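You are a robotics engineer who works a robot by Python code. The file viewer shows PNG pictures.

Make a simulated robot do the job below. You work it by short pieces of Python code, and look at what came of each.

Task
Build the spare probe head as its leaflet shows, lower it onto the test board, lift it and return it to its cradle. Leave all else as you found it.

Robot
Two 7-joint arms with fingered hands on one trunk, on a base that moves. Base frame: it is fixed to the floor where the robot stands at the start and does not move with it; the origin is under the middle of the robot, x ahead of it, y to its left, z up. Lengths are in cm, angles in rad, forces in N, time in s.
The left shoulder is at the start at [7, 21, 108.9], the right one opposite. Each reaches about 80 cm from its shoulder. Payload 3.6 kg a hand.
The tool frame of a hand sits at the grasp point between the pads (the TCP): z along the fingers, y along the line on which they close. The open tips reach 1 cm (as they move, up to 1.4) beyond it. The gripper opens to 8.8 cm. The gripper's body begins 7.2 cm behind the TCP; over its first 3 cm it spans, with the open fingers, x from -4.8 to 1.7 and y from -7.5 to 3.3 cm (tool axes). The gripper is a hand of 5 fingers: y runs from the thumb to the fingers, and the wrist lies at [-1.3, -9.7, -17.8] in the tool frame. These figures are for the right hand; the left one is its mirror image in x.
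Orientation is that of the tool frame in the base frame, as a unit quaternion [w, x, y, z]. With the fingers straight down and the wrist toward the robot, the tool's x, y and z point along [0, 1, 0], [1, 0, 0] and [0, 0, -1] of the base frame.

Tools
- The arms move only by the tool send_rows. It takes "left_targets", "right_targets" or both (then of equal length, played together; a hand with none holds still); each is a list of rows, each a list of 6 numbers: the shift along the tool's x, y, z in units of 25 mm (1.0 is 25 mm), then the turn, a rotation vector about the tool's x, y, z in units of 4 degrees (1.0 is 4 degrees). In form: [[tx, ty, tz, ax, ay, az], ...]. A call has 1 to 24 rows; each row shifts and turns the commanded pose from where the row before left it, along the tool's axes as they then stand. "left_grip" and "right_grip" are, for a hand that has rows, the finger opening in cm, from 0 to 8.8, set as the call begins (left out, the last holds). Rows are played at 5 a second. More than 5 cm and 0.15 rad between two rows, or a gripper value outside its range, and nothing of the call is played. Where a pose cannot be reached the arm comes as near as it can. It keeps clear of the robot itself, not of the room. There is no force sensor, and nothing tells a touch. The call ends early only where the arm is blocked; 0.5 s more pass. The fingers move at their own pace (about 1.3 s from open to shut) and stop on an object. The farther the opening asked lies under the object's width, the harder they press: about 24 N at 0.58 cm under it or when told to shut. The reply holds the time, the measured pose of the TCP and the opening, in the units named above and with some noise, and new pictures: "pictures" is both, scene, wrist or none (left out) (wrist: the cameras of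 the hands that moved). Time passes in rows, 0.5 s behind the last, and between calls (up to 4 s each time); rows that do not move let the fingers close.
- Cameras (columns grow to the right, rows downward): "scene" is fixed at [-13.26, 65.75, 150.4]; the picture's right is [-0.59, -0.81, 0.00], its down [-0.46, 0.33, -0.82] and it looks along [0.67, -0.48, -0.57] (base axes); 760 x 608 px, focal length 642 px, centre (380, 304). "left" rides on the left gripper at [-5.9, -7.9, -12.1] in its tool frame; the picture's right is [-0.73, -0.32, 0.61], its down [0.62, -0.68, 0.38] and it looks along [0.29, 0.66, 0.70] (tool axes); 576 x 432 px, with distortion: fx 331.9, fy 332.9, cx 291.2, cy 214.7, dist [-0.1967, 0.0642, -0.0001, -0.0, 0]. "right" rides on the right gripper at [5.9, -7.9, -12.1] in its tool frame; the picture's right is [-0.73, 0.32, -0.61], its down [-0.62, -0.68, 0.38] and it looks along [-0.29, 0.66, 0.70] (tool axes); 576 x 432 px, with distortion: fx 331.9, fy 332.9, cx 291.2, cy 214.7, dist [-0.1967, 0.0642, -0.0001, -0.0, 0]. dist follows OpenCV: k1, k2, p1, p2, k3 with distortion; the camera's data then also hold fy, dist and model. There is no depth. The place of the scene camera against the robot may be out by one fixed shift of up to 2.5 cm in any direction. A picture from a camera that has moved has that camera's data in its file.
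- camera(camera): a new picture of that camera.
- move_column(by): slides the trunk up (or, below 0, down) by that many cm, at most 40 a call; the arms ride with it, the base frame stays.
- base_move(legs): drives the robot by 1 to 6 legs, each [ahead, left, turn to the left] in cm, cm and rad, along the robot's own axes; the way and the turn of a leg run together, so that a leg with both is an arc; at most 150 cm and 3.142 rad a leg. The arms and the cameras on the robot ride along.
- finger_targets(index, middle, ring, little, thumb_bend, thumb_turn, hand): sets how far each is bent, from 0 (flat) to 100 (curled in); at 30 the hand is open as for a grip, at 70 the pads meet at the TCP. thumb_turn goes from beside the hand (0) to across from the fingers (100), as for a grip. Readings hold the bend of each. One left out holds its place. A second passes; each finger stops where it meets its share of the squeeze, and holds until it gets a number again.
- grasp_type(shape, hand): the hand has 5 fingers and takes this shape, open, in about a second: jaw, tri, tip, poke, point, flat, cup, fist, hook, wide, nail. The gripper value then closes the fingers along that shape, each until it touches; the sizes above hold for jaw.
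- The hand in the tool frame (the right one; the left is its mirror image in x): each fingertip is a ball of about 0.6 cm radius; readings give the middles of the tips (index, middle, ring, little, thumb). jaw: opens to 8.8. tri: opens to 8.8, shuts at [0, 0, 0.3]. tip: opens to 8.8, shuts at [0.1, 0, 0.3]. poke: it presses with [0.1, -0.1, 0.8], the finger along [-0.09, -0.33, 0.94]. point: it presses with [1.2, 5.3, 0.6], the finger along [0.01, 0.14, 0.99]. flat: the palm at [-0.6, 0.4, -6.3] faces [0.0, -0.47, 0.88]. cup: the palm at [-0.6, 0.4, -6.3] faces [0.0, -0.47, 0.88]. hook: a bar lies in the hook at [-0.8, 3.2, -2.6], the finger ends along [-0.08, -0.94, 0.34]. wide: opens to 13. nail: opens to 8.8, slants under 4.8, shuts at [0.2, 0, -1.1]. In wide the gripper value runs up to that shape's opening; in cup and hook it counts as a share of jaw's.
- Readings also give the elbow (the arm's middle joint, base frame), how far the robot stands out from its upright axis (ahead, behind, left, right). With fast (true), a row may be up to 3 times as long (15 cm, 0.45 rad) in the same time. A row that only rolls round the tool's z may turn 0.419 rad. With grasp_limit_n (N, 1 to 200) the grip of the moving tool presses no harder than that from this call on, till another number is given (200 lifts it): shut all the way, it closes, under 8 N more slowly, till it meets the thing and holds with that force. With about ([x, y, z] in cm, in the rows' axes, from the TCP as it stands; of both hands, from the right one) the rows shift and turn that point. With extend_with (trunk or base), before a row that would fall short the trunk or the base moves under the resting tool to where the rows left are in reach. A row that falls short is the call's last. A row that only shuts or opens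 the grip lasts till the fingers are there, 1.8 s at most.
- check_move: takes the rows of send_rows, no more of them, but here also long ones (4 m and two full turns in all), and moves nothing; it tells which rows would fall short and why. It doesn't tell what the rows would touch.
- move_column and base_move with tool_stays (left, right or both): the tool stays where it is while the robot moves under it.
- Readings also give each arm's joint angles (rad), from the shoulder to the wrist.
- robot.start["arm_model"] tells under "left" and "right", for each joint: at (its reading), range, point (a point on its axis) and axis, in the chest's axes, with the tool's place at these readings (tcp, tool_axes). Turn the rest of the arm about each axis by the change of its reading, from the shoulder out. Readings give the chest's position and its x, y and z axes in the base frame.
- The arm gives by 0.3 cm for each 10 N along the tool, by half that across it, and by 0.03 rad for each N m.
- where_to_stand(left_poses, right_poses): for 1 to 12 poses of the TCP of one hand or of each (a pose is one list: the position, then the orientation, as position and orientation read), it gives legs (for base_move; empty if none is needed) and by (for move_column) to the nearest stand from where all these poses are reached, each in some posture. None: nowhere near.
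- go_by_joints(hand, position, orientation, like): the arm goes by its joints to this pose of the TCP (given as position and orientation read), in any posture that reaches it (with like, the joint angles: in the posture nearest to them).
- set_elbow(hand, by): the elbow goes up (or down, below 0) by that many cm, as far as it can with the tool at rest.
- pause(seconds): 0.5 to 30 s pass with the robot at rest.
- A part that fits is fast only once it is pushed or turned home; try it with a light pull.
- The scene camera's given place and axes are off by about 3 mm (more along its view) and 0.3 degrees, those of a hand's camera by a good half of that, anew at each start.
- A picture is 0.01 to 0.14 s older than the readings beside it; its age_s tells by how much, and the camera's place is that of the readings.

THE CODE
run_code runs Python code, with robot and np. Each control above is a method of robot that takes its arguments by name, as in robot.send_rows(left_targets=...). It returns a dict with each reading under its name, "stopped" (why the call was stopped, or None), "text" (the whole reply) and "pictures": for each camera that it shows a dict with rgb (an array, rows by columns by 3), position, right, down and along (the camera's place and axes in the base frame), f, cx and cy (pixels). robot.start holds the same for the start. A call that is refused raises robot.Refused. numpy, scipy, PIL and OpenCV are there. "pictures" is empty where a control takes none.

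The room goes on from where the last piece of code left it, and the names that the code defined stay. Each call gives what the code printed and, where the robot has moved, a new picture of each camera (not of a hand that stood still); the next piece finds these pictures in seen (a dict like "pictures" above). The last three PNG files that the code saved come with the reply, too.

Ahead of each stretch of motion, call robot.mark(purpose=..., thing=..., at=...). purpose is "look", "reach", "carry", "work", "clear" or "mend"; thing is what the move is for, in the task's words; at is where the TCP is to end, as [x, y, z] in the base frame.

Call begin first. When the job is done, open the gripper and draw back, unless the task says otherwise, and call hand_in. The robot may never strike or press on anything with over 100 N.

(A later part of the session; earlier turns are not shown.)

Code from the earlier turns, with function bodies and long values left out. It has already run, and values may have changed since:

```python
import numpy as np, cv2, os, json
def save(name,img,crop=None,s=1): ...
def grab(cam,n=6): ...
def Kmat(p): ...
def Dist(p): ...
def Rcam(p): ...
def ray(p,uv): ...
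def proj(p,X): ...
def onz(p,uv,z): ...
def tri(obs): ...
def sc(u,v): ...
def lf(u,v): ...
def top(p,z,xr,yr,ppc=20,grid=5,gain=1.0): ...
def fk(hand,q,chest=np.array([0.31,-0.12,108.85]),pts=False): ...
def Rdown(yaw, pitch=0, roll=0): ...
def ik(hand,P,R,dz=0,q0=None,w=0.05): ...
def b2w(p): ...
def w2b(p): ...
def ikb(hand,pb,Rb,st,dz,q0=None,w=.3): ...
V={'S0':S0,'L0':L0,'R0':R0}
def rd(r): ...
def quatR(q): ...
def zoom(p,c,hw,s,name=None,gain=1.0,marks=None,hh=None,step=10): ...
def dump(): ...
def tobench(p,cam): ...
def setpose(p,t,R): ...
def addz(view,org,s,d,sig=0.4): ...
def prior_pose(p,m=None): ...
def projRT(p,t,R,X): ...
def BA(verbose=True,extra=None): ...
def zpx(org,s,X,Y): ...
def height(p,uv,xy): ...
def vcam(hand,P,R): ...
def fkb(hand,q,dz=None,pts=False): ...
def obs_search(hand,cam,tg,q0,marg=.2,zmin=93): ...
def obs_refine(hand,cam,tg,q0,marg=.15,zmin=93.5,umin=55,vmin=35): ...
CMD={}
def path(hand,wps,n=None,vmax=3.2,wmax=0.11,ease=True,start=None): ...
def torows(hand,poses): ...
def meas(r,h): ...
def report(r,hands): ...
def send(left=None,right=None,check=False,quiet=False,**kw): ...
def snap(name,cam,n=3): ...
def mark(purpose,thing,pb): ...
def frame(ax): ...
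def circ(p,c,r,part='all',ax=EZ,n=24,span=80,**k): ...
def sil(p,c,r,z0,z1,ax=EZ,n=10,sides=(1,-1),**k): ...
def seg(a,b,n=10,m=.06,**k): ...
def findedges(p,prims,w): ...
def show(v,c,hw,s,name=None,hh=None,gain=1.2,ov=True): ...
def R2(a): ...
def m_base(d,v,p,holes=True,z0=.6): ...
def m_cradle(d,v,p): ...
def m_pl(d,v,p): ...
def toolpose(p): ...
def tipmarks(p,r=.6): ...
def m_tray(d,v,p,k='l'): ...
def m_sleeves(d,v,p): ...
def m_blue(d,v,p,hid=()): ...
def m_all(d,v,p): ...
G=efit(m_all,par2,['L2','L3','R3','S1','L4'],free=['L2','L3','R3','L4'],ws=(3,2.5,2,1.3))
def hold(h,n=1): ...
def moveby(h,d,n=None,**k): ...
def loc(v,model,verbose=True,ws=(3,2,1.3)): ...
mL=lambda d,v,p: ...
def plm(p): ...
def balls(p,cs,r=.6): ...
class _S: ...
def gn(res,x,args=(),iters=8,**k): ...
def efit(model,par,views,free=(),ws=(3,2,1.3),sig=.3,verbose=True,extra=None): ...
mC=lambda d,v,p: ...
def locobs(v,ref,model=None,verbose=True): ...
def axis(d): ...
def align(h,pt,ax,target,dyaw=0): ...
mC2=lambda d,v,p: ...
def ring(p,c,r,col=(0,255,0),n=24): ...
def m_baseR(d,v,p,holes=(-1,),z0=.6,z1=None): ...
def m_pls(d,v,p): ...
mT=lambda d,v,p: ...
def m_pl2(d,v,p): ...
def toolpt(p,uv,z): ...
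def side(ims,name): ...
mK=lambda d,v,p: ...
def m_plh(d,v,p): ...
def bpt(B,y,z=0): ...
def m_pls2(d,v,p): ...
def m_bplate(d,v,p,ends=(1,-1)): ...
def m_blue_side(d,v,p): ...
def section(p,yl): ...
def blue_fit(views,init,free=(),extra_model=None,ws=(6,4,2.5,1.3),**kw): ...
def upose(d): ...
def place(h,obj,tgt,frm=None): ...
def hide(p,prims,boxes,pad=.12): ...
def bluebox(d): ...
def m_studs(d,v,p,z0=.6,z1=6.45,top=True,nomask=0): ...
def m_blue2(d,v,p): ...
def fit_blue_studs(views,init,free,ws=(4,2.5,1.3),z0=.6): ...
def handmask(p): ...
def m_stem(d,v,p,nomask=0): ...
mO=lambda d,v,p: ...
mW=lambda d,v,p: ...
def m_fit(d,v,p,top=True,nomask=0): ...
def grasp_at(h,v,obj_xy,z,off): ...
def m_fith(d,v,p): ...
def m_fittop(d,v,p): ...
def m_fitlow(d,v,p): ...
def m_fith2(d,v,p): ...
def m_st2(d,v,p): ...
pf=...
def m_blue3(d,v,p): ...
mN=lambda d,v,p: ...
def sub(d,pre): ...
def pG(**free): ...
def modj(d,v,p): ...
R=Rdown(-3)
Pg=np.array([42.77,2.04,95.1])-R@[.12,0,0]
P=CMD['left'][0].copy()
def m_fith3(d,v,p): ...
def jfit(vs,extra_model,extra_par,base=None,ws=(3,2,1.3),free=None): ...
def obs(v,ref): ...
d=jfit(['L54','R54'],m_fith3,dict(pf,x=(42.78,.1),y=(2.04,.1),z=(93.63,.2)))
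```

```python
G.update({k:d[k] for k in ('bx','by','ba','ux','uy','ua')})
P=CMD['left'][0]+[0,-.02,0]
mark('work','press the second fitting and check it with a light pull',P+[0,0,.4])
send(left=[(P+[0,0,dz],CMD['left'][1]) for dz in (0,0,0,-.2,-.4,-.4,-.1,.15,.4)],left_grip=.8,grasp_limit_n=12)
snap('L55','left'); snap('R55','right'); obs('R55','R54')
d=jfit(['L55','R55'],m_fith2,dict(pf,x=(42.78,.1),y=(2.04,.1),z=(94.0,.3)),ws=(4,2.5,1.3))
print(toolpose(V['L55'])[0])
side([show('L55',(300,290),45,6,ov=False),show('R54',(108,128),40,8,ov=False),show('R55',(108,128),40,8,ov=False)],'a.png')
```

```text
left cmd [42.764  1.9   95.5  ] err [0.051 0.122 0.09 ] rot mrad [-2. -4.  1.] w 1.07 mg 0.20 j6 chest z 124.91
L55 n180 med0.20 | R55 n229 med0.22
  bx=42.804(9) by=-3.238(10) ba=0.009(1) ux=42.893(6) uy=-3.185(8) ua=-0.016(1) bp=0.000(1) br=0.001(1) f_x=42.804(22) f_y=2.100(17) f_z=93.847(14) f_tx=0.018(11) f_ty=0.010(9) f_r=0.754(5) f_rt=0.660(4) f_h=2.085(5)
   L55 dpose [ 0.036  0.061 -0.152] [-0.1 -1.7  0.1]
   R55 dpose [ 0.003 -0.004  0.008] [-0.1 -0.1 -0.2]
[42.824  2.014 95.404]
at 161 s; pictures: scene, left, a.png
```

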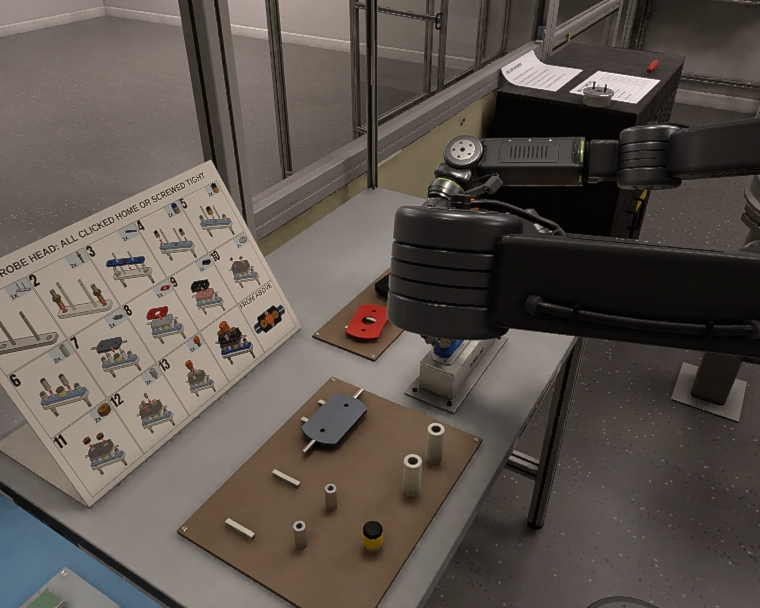

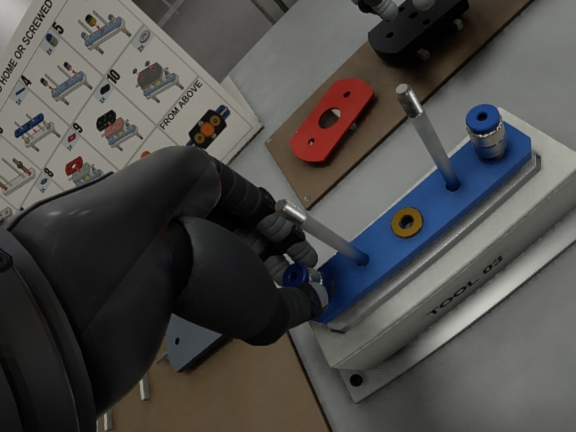

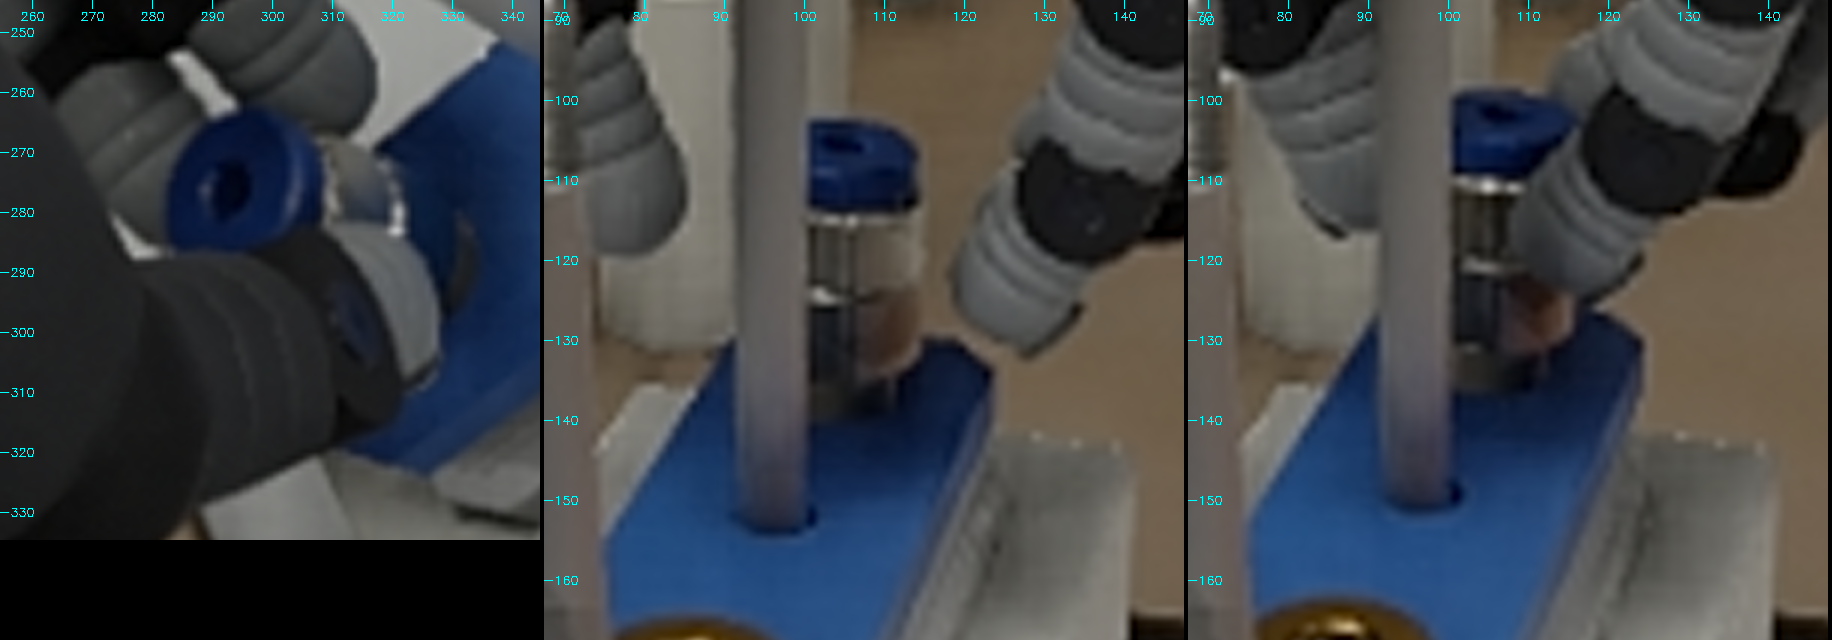

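```python
P=CMD['left'][0].copy(); R=CMD['left'][1]
mark('work','set the fitted plunger back down',P+[0,0,-.55])
send(left=[(P+[0,0,dz],R) for dz in (-.3,-.55)],quiet=True)
Rc=Rdown(-15); cell=np.array([36.94,30.63,89.82])
H=np.r_[cell[:2],91.5]-Rc@[.17,0,0]
mark('reach','yellow cell',H)
P=CMD['left'][0].copy()
rows=hold('left',1)+[(P+[0,0,.6],R)]+path('left',[P+[0,.3,2.6],(np.array([40.5,12,98.]),Rdown(-8)),(np.array([37.2,26.5,95.]),Rc),(H,Rc)],start=(P+[0,0,.6],R))
print(len(rows)); send(left=rows,check=True)
send(left=rows,left_grip=3.2)
snap('L56','left'); snap('S56','scene'); snap('R56','right')
loc('L56',mW)
side([show('L56',cell,60,7),show('S56',cell,40,8)],'a.png')
```

```text
16
every row is in reach
left fingertips at the last pose, as now bent (base frame): [[23.5, 42.0, 91.2], [23.3, 43.4, 91.2], [22.7, 44.7, 91.4], [22.7, 46.0, 92.5], [21.5, 42.1, 91.4]]
left cmd [36.896 30.466 91.5  ] err [-0.16   0.018  0.06 ] rot mrad [-5.  2. -1.] w 3.26 mg 0.38 j3 chest z 125.0
L56 n61 med0.22
   L56 dpose [ 0.03   0.126 -0.049] [-5.5  1.3 -0.7]
   tool [36.794 30.615 91.417] -cmd [-0.102  0.149 -0.083] [-8.2  0.5  0.5]
at 167 s; pictures: scene, left, a.png
```

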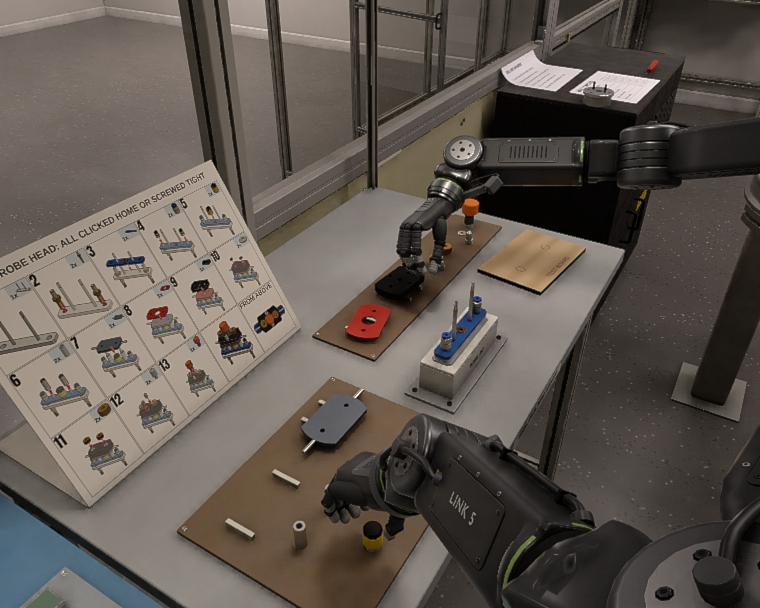

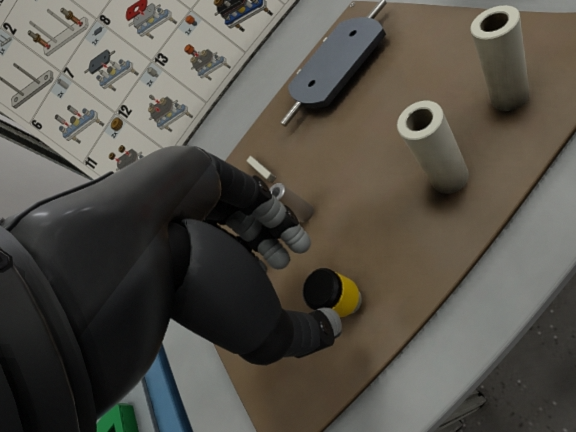

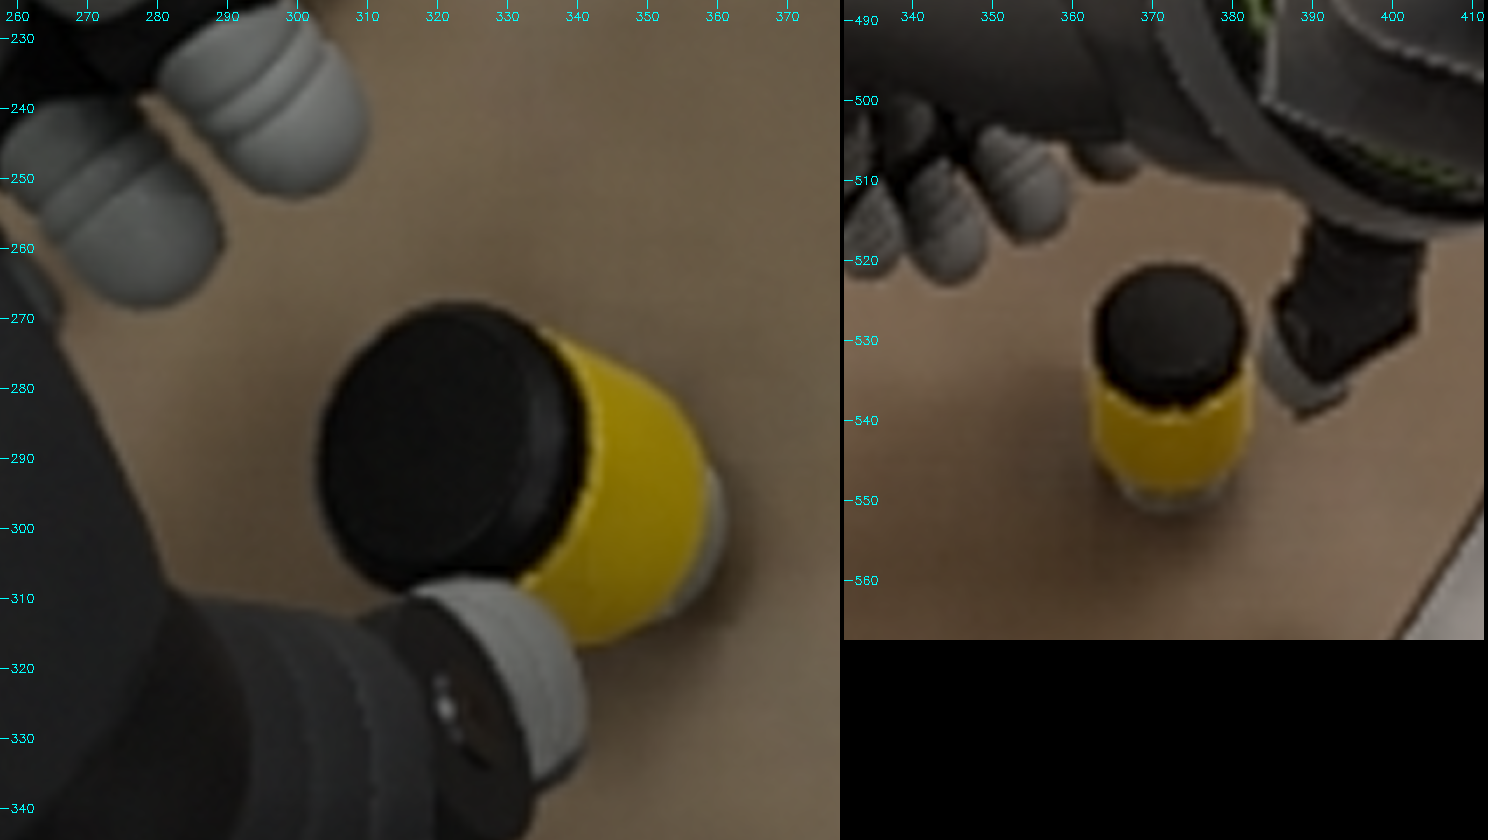

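```python
def m_cell(d,v,p,held=False):
    c=np.array([d['x'],d['y'],d['z']]); a=axis(d); k=dict(nomask=1)
    return [circ(p,c-a*.06,d['rb']-.04,'back',ax=a,n=14,span=75,**k),sil(p,c,d['ry'],-d['h']+.15,-d['hb']-.1,ax=a,n=6,sides=(1,) if p['cam']=='left' else (1,-1),**k),
            circ(p,c-a*(d['h']-.03),d['ry']-.03,'front',ax=a,n=12,span=70,**k),circ(p,c-a*d['hb'],d['rb'],(-25,70) if p['cam']=='left' else (-65,65),ax=a,n=10,**k)]
obs('R56','R54'); loc('R56',mN)
if 'prior' not in V['S56']: V['S56']['prior']=V['S1']['prior']
pc={'x':(36.94,.2),'y':(30.63,.2),'z':(89.82,.2),'tx':(0,.003),'ty':(0,.003),'rb':(.93,.1),'ry':(1.0,.1),'h':(2.1,.3),'hb':(.45,.15)}
V['L56']['mask']=handmask(V['L56'])
par={k:(x,0) for k,x in G.items()}; par.update({'f_'+k:v for k,v in pc.items()})
d=efit(lambda d,v,p:(mW(d,v,p) if p['cam']=='left' else [])+m_cell(sub(d,'f_'),v,p),par,['L56','S56','R56'],free=['L56'],ws=(4,2.5,1.3))
C=sub(d,'f_'); print(toolpose(V['L56'])[0])
side([show('L56',cell-[0,0,1],40,9),show('S56',cell-[0,0,1],22,14),show('R56',cell-[0,0,1],22,14)],'a.png')
```

```text
R56 n226 med0.21
   R56 dpose [-0.005  0.088  0.024] [-0.7  0.6 -0.6]
   tool [ 53.783 -12.57   95.167] -cmd [-0.307  0.135  0.154] [-3.5  0.9  0.1]
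L56 n98 med0.22 | S56 n48 med0.21 | R56 n47 med0.21
  f_x=36.943(8) f_y=30.673(8) f_z=89.945(15) f_tx=-0.001(3) f_ty=0.000(3) f_rb=1.057(8) f_ry=1.093(7) f_h=2.334(20) f_hb=0.510(24)
   L56 dpose [0.165 0.024 0.107] [ 0.3  4.9 -3.6]
[36.895 30.557 91.561]
at 167 s; pictures: a.png
```

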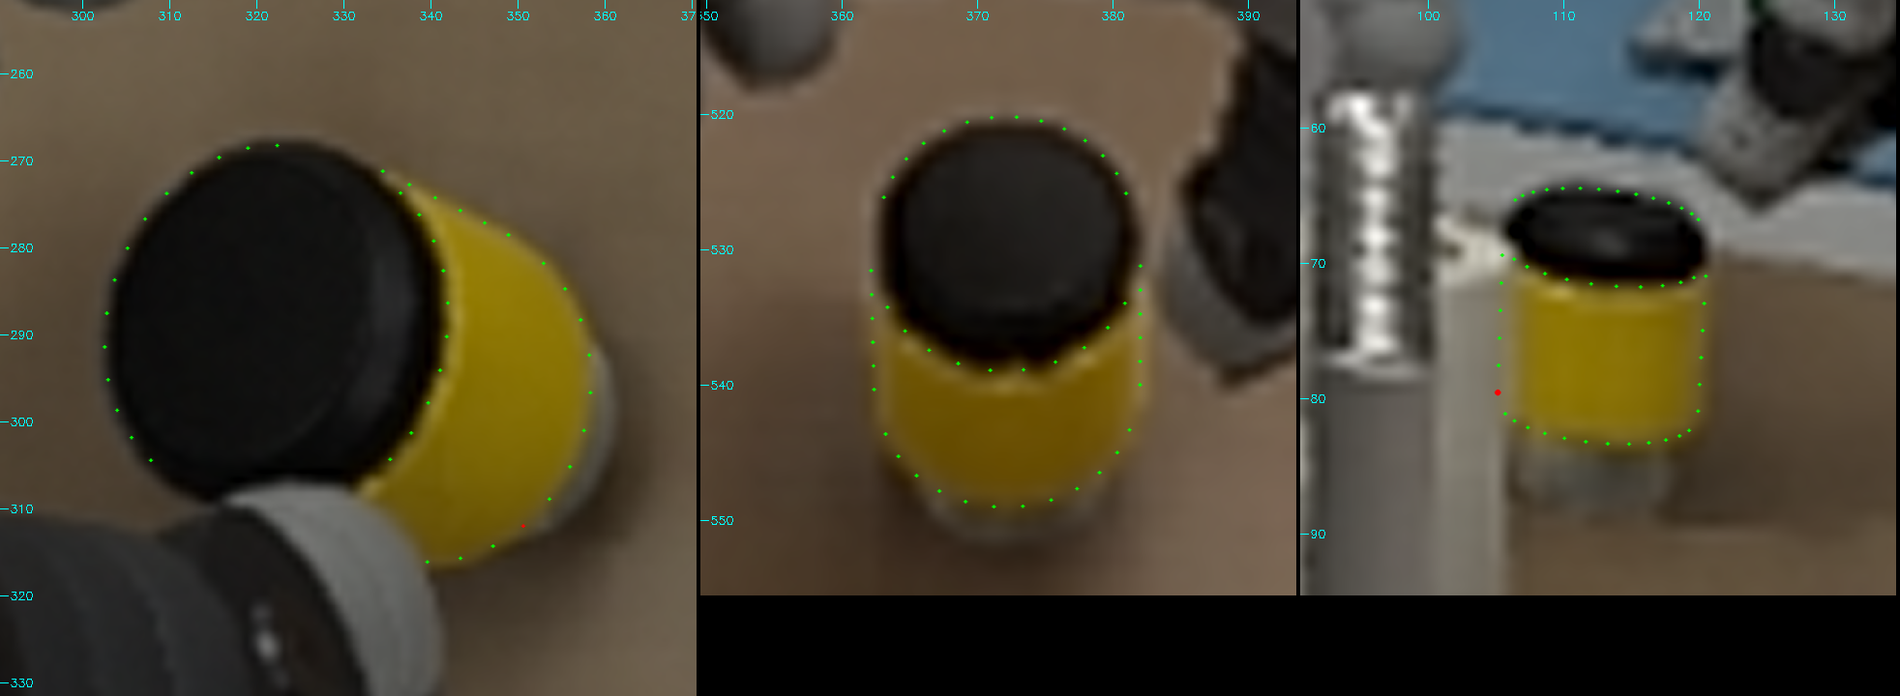

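```python
Pg=CMD['left'][0].copy(); Pg[2]=89.2; Pg[:2]+=[0.0,-.03]
mark('reach','yellow cell',Pg)
send(left=path('left',[Pg],n=4))
snap('L57','left')
send(left=hold('left',3),left_grip=1.15,grasp_limit_n=12)
mark('carry','yellow cell to the centre bushing',(42.8,-3.35,96.3))
send(left=[(Pg+[0,0,dz],Rc) for dz in (.4,1.1,2.2,3.5)])
snap('L58','left'); snap('S58','scene'); snap('R58','right'); obs('R58','R56')
side([zoom(V['L57'],(290,280),60,5,gain=1.3),zoom(V['L58'],(290,280),60,5,gain=1.3),show('S58',cell+[0,0,2.5],35,8),show('R58',cell+[0,0,2.5],35,8)],'a.png')
```

```text
left cmd [36.896 30.436 89.2  ] err [-0.114  0.082  0.04 ] rot mrad [-4.  0. -1.] w 3.26 mg 0.38 j3 chest z 125.01
left cmd [36.896 30.436 89.2  ] err [-0.078  0.089  0.07 ] rot mrad [-4.  0. -1.] w 1.72 mg 0.38 j3 chest z 125.0
left cmd [36.896 30.436 92.7  ] err [-0.045 -0.065 -0.09 ] rot mrad [-5.  2. -1.] w 1.45 mg 0.37 j4 chest z 125.0
at 171 s; pictures: scene, left, a.png
```

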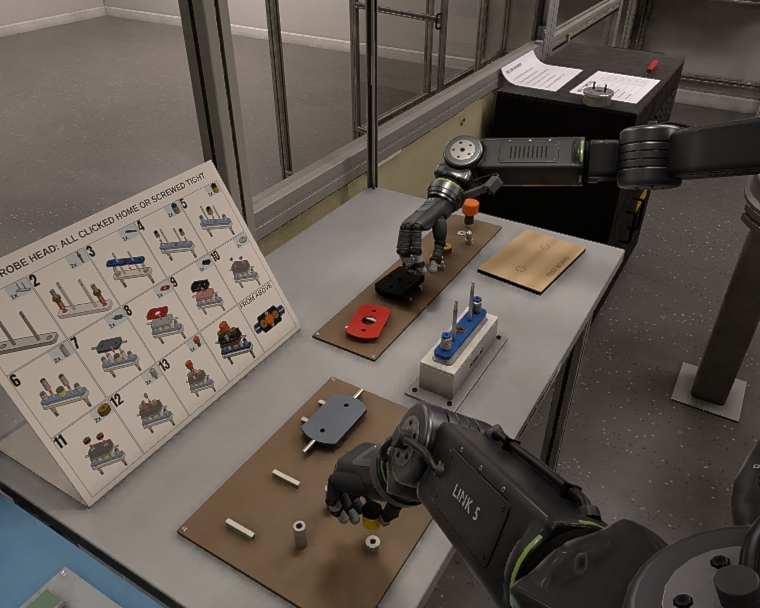

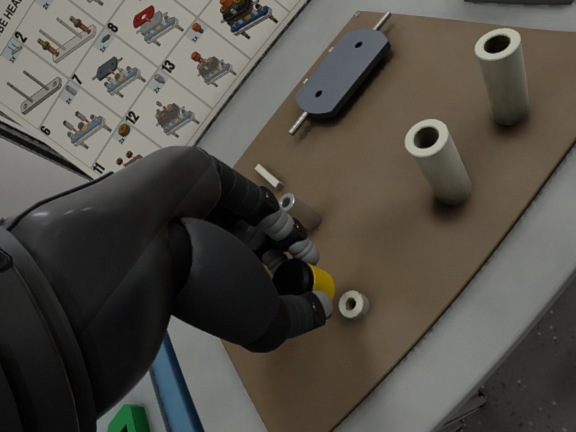

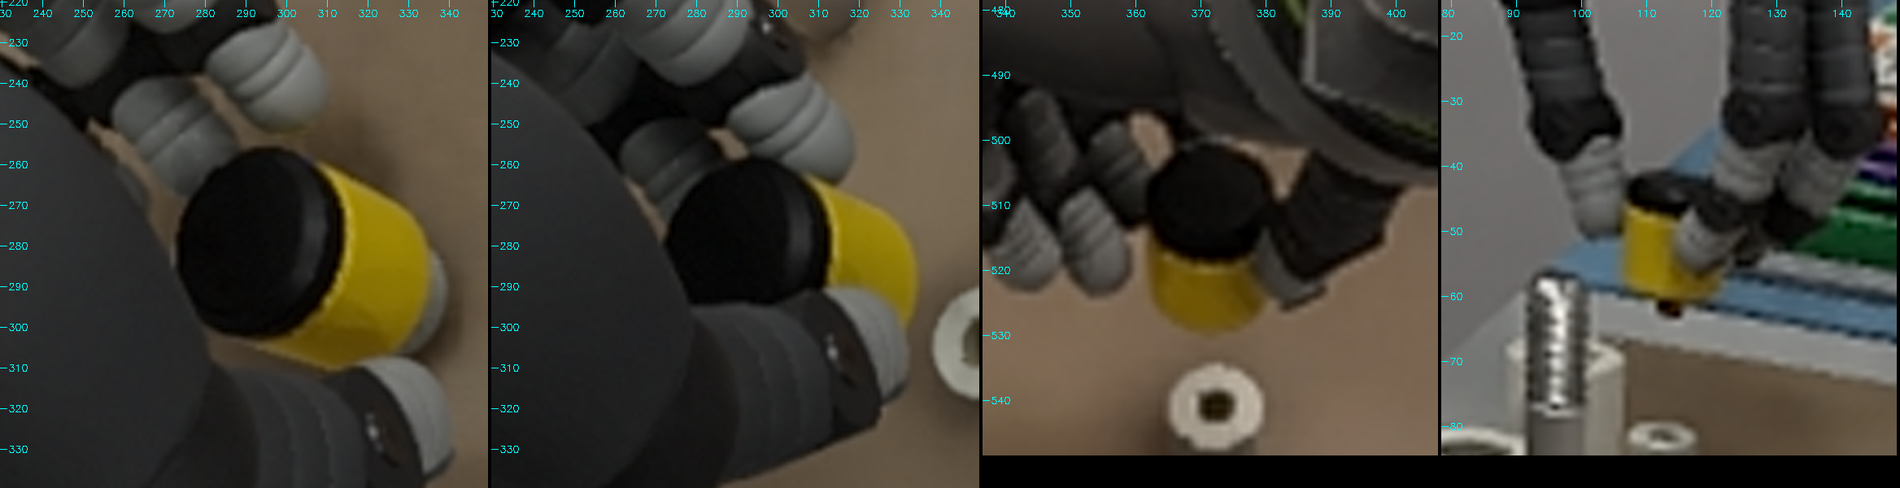

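```python
def m_cellh(d,v,p):
    c=np.array([d['x'],d['y'],d['z']]); a=axis(d); k=dict(nomask=1)
    if p['cam']=='left':
        return [circ(p,c-a*.06,d['rb']-.04,(100,135),ax=a,n=5,**k),sil(p,c,d['ry'],-d['h']+.15,-d['hb']-.1,ax=a,n=8,sides=(1,),**k),
            circ(p,c-a*(d['h']-.03),d['ry']-.03,(-5,70),ax=a,n=10,**k),circ(p,c-a*d['hb'],d['rb'],(-5,70),ax=a,n=10,**k)]
    if p['cam']=='right':
        return [circ(p,c-a*(d['h']-.03),d['ry']-.03,(-70,70),ax=a,n=14,**k),sil(p,c,d['ry'],-d['h']+.15,-d['hb']-.1,ax=a,n=8,sides=(-1,),**k),circ(p,c-a*d['hb'],d['rb'],(-70,-10),ax=a,n=6,**k),
                sil(p,c,d['rs'],-d['h']-d['ls']+.08,-d['h']-d['ls']+.25,ax=a,n=3,**k),circ(p,c-a*(d['h']+d['ls']),d['rs']-.04,'front',ax=a,n=5,span=40,**k)]
    return m_cell(d,v,p)[1:]
loc('R58',mN,False)
pc={'x':(36.9,.2),'y':(30.6,.2),'z':(93.4,.2),'tx':(0,.05),'ty':(0,.05),'rb':(1.057,.005),'ry':(1.093,.005),'h':(2.334,.01),'hb':(.51,.01),'rs':(.29,.03),'ls':(.7,.2)}
V['L58']['mask']=handmask(V['L58'])
par={k:(x,0) for k,x in G.items()}; par.update({'f_'+k:v for k,v in pc.items()})
d=efit(lambda d,v,p:(mW(d,v,p) if p['cam']=='left' else [])+m_cellh(sub(d,'f_'),v,p),par,['L58','S58','R58'],free=['L58'],ws=(4,2.5,1.3))
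C=sub(d,'f_'); P,R=toolpose(V['L58']); print(P)
tip=np.array([C['x'],C['y'],C['z']])-axis(C)*(C['h']+C['ls']); print('tip in tool',(tip-P)@R, axis(C)@R)
side([show('L58',tip+[0,0,1.8],40,9),show('S58',tip+[0,0,1.8],22,14),show('R58',tip+[0,0,1.8],22,14)],'a.png')
```

```text
L58 n102 med0.16 | S58 n32 med0.20 | R58 n39 med0.14
  f_x=36.951(13) f_y=30.735(9) f_z=93.389(13) f_tx=-0.000(7) f_ty=0.016(5) f_rb=1.059(4) f_ry=1.088(4) f_h=2.333(9) f_hb=0.511(9) f_rs=0.287(15) f_ls=0.634(25)
   L58 dpose [-0.009  0.204 -0.046] [ 0.4  3.7 -1.3]
[36.932 30.39  92.681]
tip in tool [ 0.307 -0.053  2.257] [ 0.009 -0.007 -1.   ]
at 171 s; pictures: a.png
```

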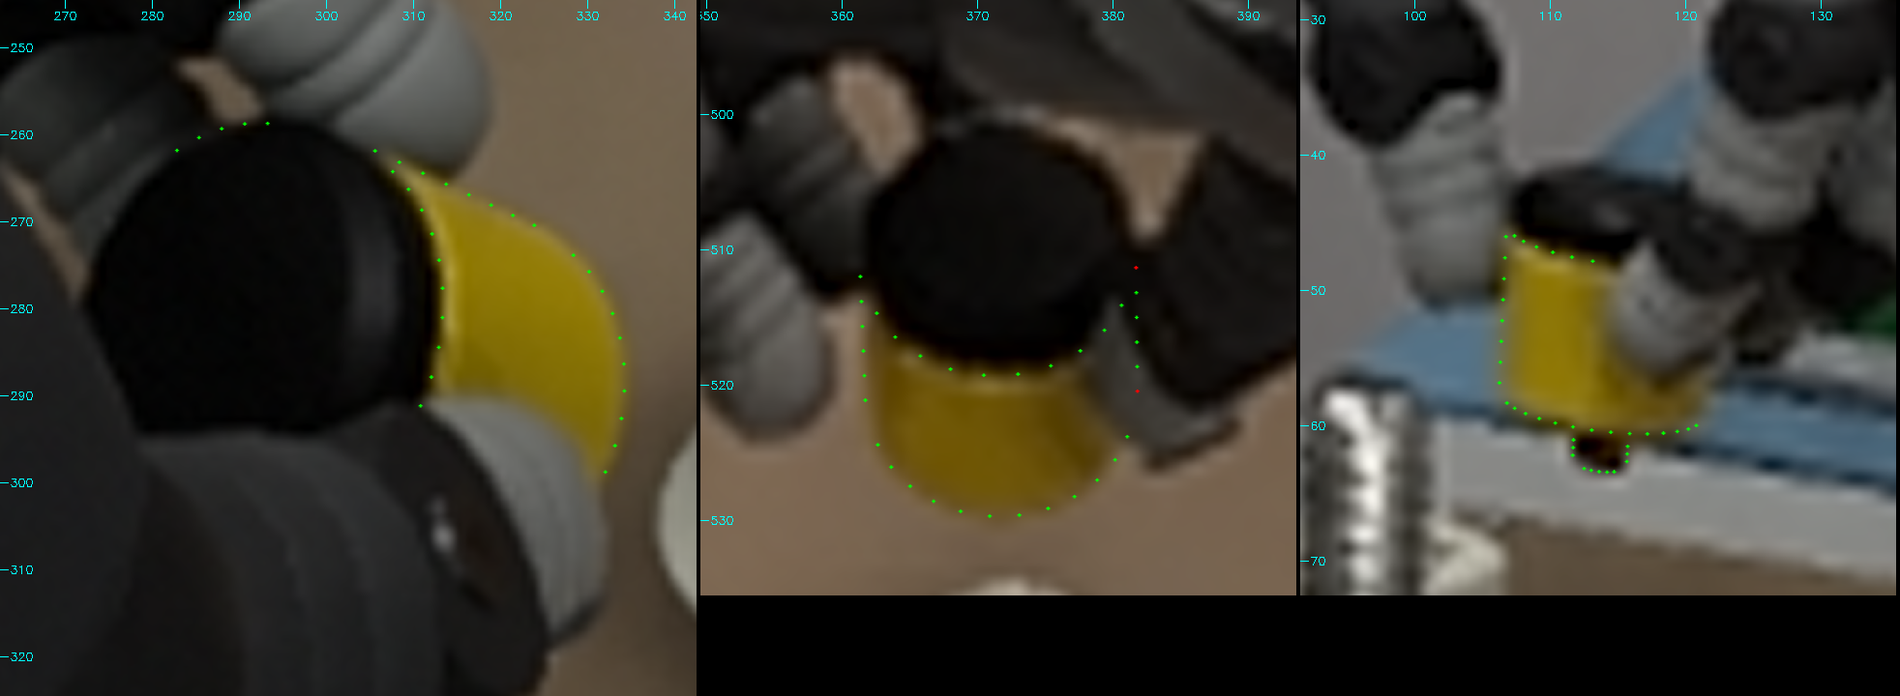

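```python
tt=(tip-P)@R
H=np.array([42.80,-3.19,93.22+.75])-Rc@tt
mark('carry','yellow cell to the centre bushing',H)
rows=path('left',[np.array([37.6,27,97.]),np.array([41,10,102.6]),np.array([H[0],H[1]+1.2,103.]),H+[0,0,4.8],H],n=22)
print(np.array([r[0] for r in rows]))
send(left=rows)
snap('L59','left'); snap('R59','right'); obs('R59','R54')
top_=np.array([42.8,-3.19,93.97+2.97])
pc=dict(pc,x=(42.8,.2),y=(-3.19,.2),z=(top_[2],.2),ry=(1.09,.005),rs=(.287,.02),ls=(.634,.05))
def m_blue4(d,v,p):
    o=m_blue(d,v,p); return [o[i] for i in ((2,3,6,7,8,9) if p['cam']=='right' else (2,3,6,7))]
mN2=lambda d,v,p:m_cradle(d,v,p)+m_tray(d,v,p)+m_studs(d,v,p,z0=1.6)+m_blue4(d,v,p)
d=jfit(['L59','R59'],m_cellh,pc,base=mN2,ws=(4,2.5,1.3)); C=sub(d,'f_')
tip=np.array([C['x'],C['y'],C['z']])-axis(C)*(C['h']+C['ls']); print(tip, toolpose(V['L59'])[0])
side([show('L59',tip+[0,0,1],50,9),show('R59',tip+[0,0,1],40,11)],'a.png')
```

```text
[[ 37.014  29.864  93.618]
 [ 37.169  29.109  94.757]
 [ 37.366  28.149  95.978]
 [ 37.61   26.949  97.034]
 [ 37.916  25.47   97.938]
 [ 38.287  23.71   98.864]
 [ 38.714  21.693  99.773]
 [ 39.184  19.457 100.622]
 [ 39.677  17.061 101.371]
 [ 40.171  14.571 101.977]
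 [ 40.64   12.066 102.403]
 [ 41.064   9.617 102.622]
 [ 41.512   7.025 102.748]
 [ 41.97    4.35  102.853]
 [ 42.367   1.832 102.93 ]
 [ 42.645  -0.331 102.979]
 [ 42.768  -2.    102.999]
 [ 42.772  -3.273 101.908]
 [ 42.772  -3.5   100.16 ]
 [ 42.772  -3.5    98.665]
 [ 42.772  -3.5    97.334]
 [ 42.772  -3.5    96.227]]
left cmd [42.772 -3.5   96.227] err [-0.078 -0.05   0.113] rot mrad [-5.  2. -1.] w 1.36 mg 0.25 j6 chest z 124.66
L59 n149 med0.11 | R59 n224 med0.23
  bx=42.815(11) by=-3.221(10) ba=0.008(1) ux=42.769(7) uy=-3.166(7) ua=0.006(1) bp=0.001(2) br=-0.001(1) f_x=42.704(14) f_y=-3.045(15) f_z=96.988(12) f_tx=-0.012(7) f_ty=0.006(7) f_rb=1.057(5) f_ry=1.094(4) f_h=2.338(9) f_hb=0.507(9) f_rs=0.298(11) f_ls=0.585(16)
   L59 dpose [ 0.023  0.041 -0.044] [-0.6 -0.3 -0.9]
   R59 dpose [ 0.012 -0.014  0.006] [-0.3  0.5 -0.3]
[42.741 -3.064 94.065] [42.74  -3.488 96.315]
at 177 s; pictures: scene, left, a.png
```

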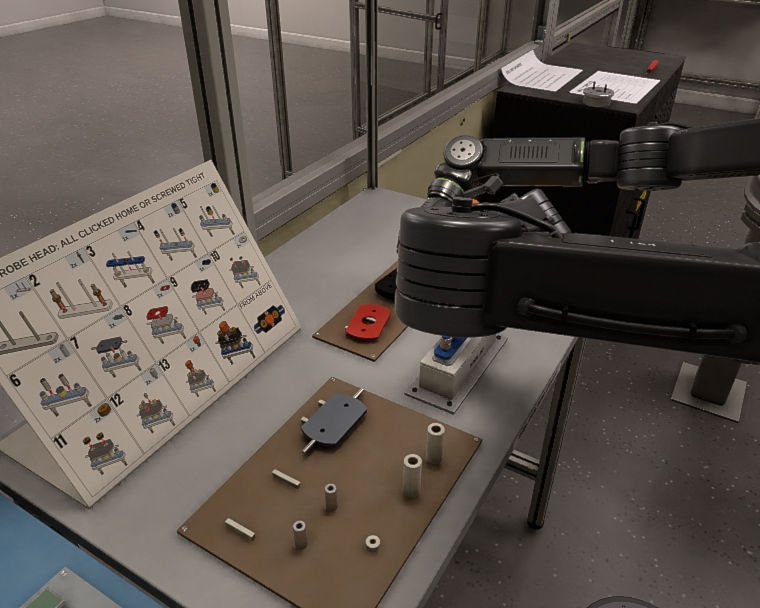

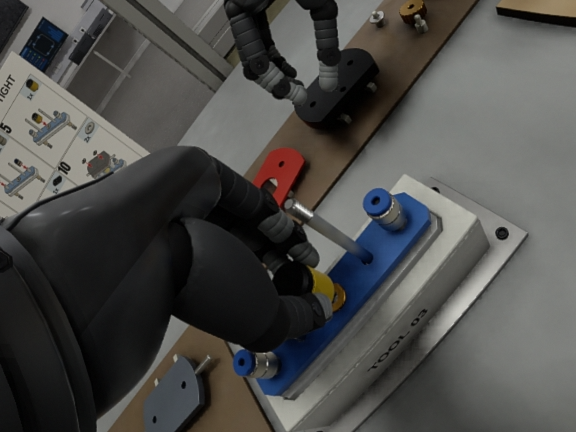

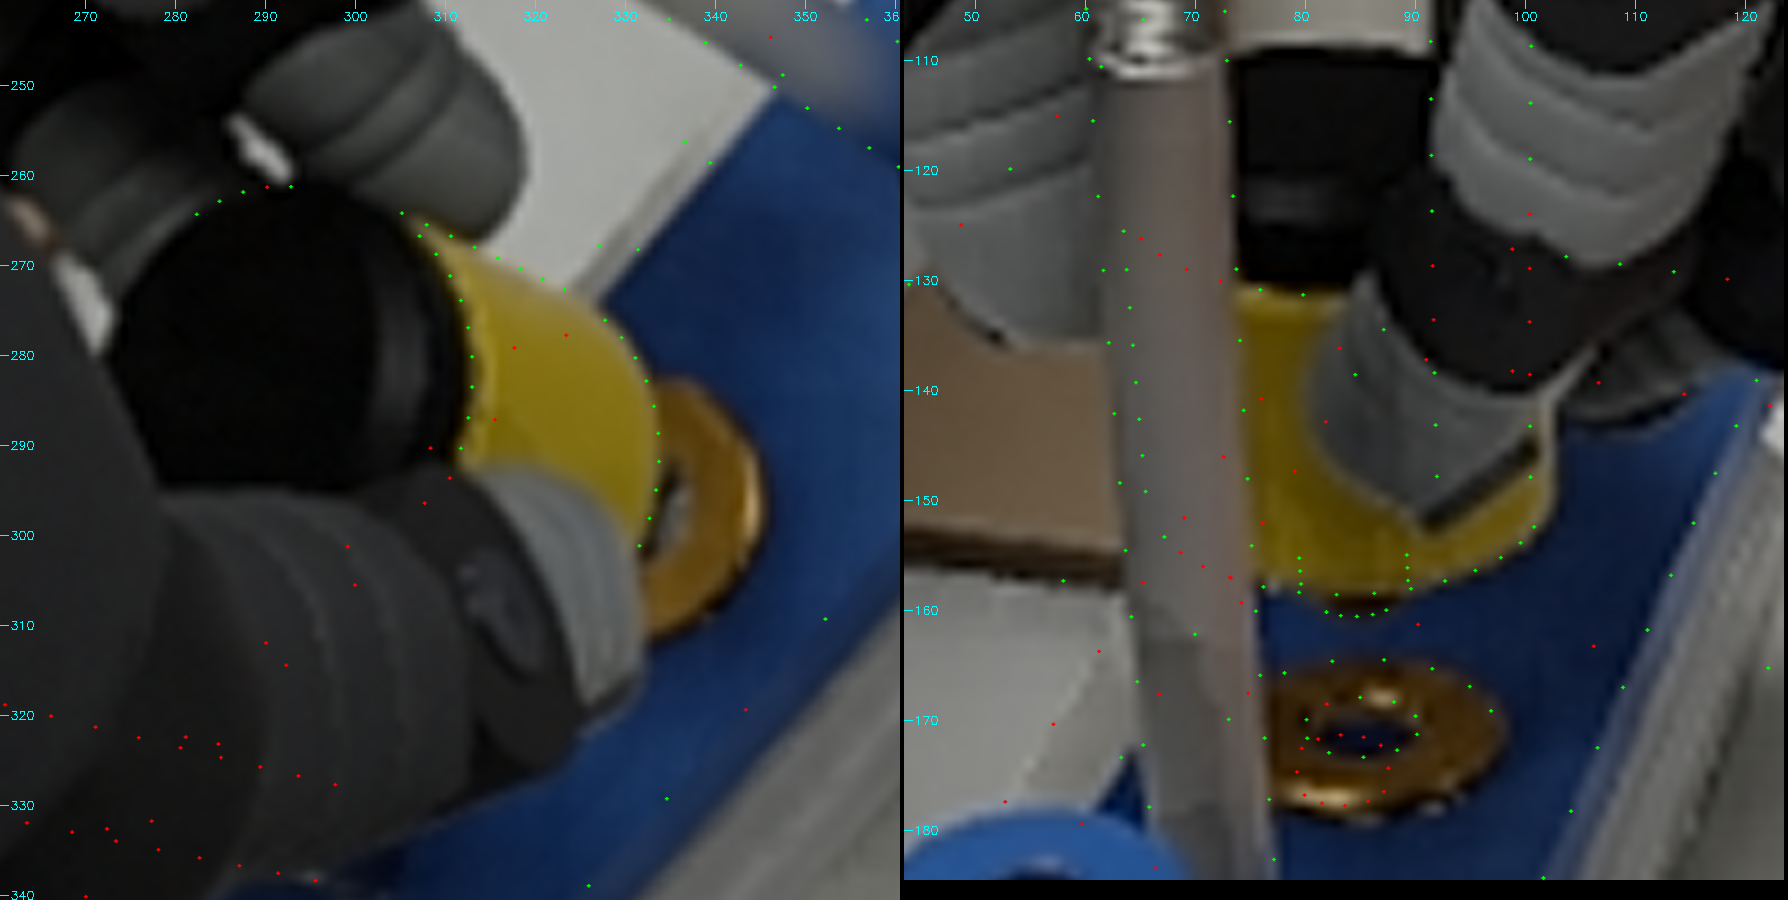

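```python
G.update({k:d[k] for k in ('bx','by','ba','ux','uy','ua')})
P=CMD['left'][0]+[.03,-.11,0]
mark('work','yellow cell into the centre bushing',P+[0,0,-1.8])
send(left=[(P+[0,0,dz],Rc) for dz in (-.3,-.6,-.85,-1.1,-1.35,-1.6,-1.8)])
snap('L60','left'); snap('R60','right'); obs('R60','R54')
def m_blue5(d,v,p):
    o=m_blue(d,v,p); return [o[i] for i in (2,3,6,7)]
mN3=lambda d,v,p:m_cradle(d,v,p)+m_tray(d,v,p)+m_studs(d,v,p,z0=1.6)+m_blue5(d,v,p)
m_cellh2=lambda d,v,p:(m_cellh(d,v,p) if p['cam']=='left' else [circ(p,np.array([d['x'],d['y'],d['z']])-axis(d)*(d['h']-.03),d['ry']-.03,(-25,70),ax=axis(d),n=14,nomask=1),circ(p,np.array([d['x'],d['y'],d['z']])-axis(d)*d['hb'],d['rb'],(-25,-5),ax=axis(d),n=4,nomask=1)])
d=jfit(['L60','R60'],m_cellh2,dict(pc,x=(42.77,.1),y=(-3.17,.1),z=(95.6,.3)),base=mN3,ws=(4,2.5,1.3)); C=sub(d,'f_')
tip=np.array([C['x'],C['y'],C['z']])-axis(C)*(C['h']); print('bottom',tip, toolpose(V['L60'])[0])
side([show('L60',tip+[0,0,1],50,9),show('R60',tip+[0,0,1],40,11)],'a.png')
```

```text
left cmd [42.802 -3.61  94.427] err [-0.058 -0.08   0.463] rot mrad [-5. -3. -1.] w 1.45 mg 0.27 j6 chest z 124.78
L60 n123 med0.15 | R60 n187 med0.22
  bx=42.819(11) by=-3.210(10) ba=0.008(1) ux=42.780(8) uy=-3.170(8) ua=0.005(1) bp=-0.000(2) br=-0.001(2) f_x=42.775(15) f_y=-3.178(14) f_z=95.599(12) f_tx=0.001(8) f_ty=0.008(6) f_rb=1.060(5) f_ry=1.091(5) f_h=2.335(9) f_hb=0.511(9) f_rs=0.287(20) f_ls=0.634(50)
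   L60 dpose [ 0.07  -0.079  0.049] [-1.2  0.5 -1.9]
   R60 dpose [-0.041 -0.018  0.051] [-0.2  0.8 -0.4]
bottom [42.772 -3.197 93.264] [42.793 -3.61  94.822]
at 179 s; pictures: scene, left, a.png
```

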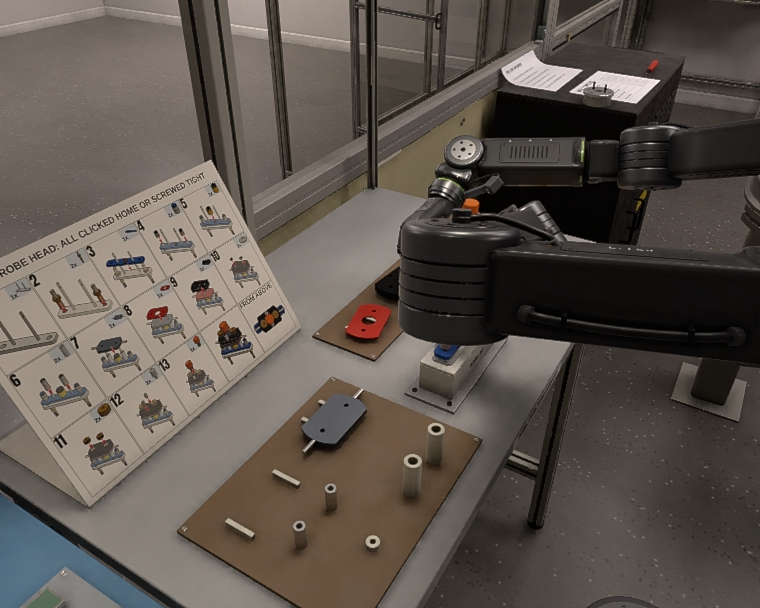

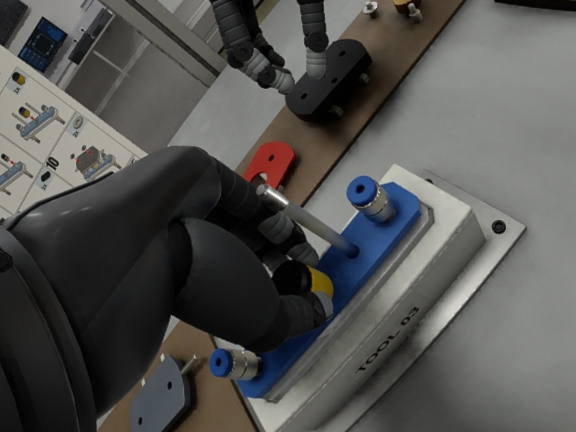

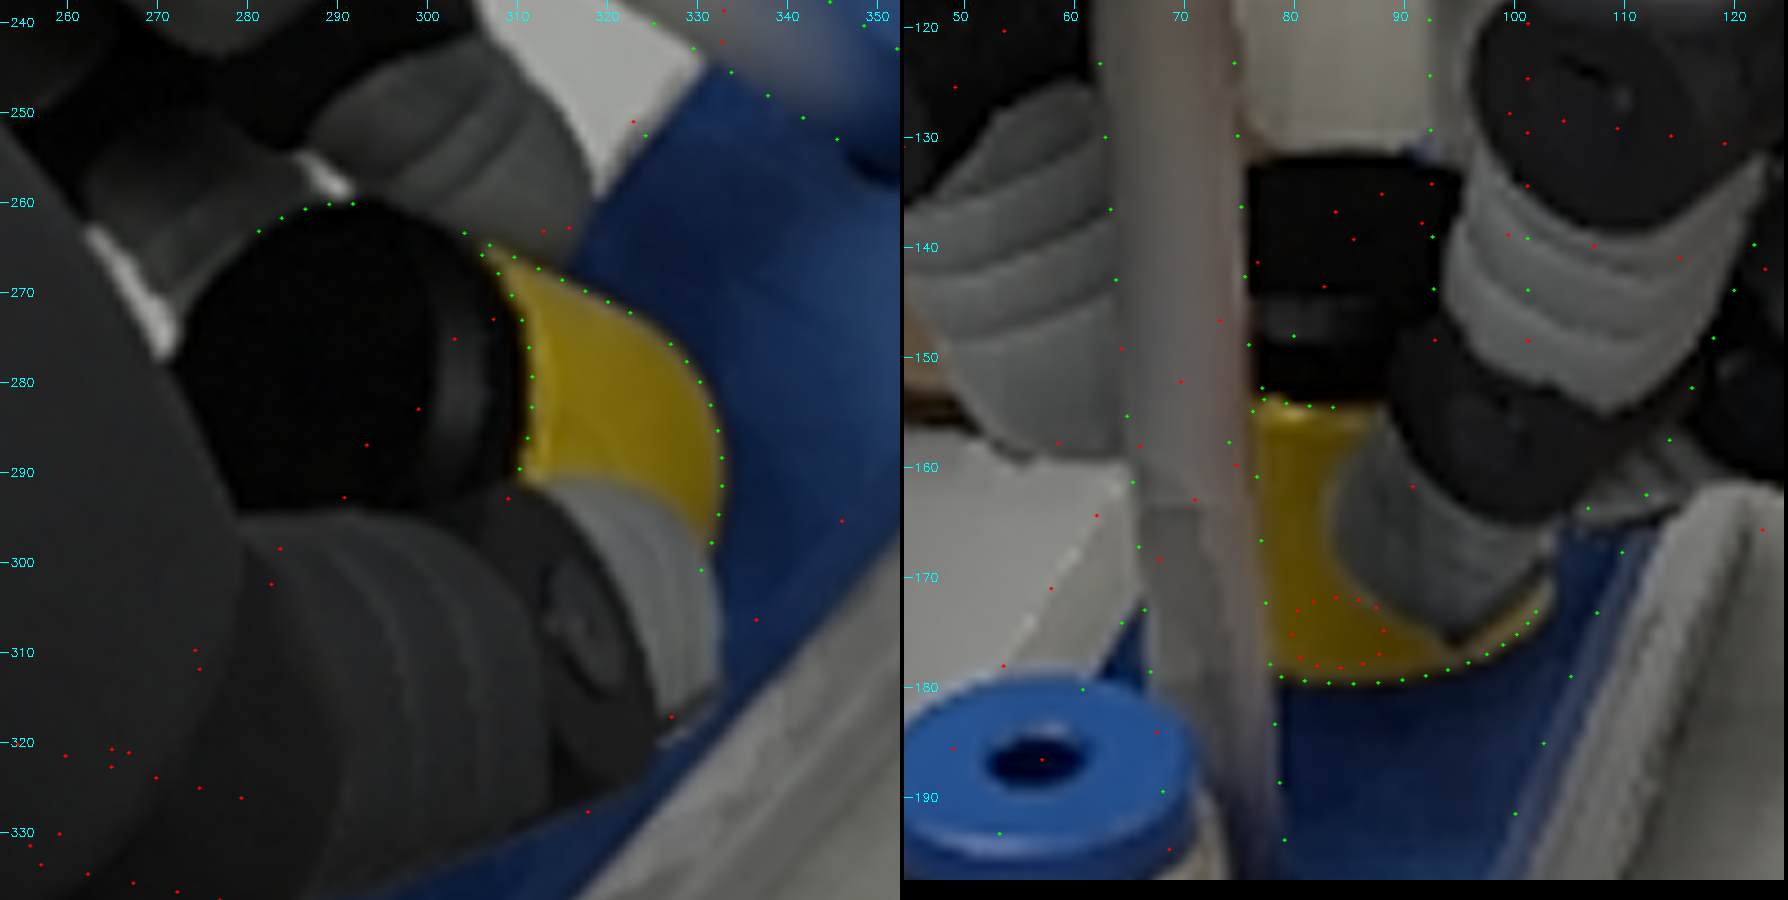

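```python
P=CMD['left'][0].copy()
mark('work','check the cell with a light pull',P+[0,0,.85])
send(left=[(P+[0,0,dz],Rc) for dz in (.3,.6,.85)])
snap('L61','left'); snap('R61','right'); obs('R61','R54')
loc('L61',lambda d,v,p:m_cradle(d,v,p)+m_tray(d,v,p)+m_studs(d,v,p,z0=2))
side([zoom(V['R60'],(85,200),65,7,gain=1.3,hh=75),zoom(V['R61'],(85,200),65,7,gain=1.3,hh=75)],'a.png')
```

```text
left cmd [42.802 -3.61  95.277] err [-0.012 -0.023  0.093] rot mrad [-4.  0. -1.] w 1.43 mg 0.26 j6 chest z 124.72
L61 n71 med0.10
   L61 dpose [ 0.03  -0.04  -0.145] [-0.6 -0.9  1.1]
   tool [42.809 -3.565 95.207] -cmd [ 0.007  0.045 -0.07 ] [-3.4 -1.6  2.8]
at 180 s; pictures: scene, left, a.png
```

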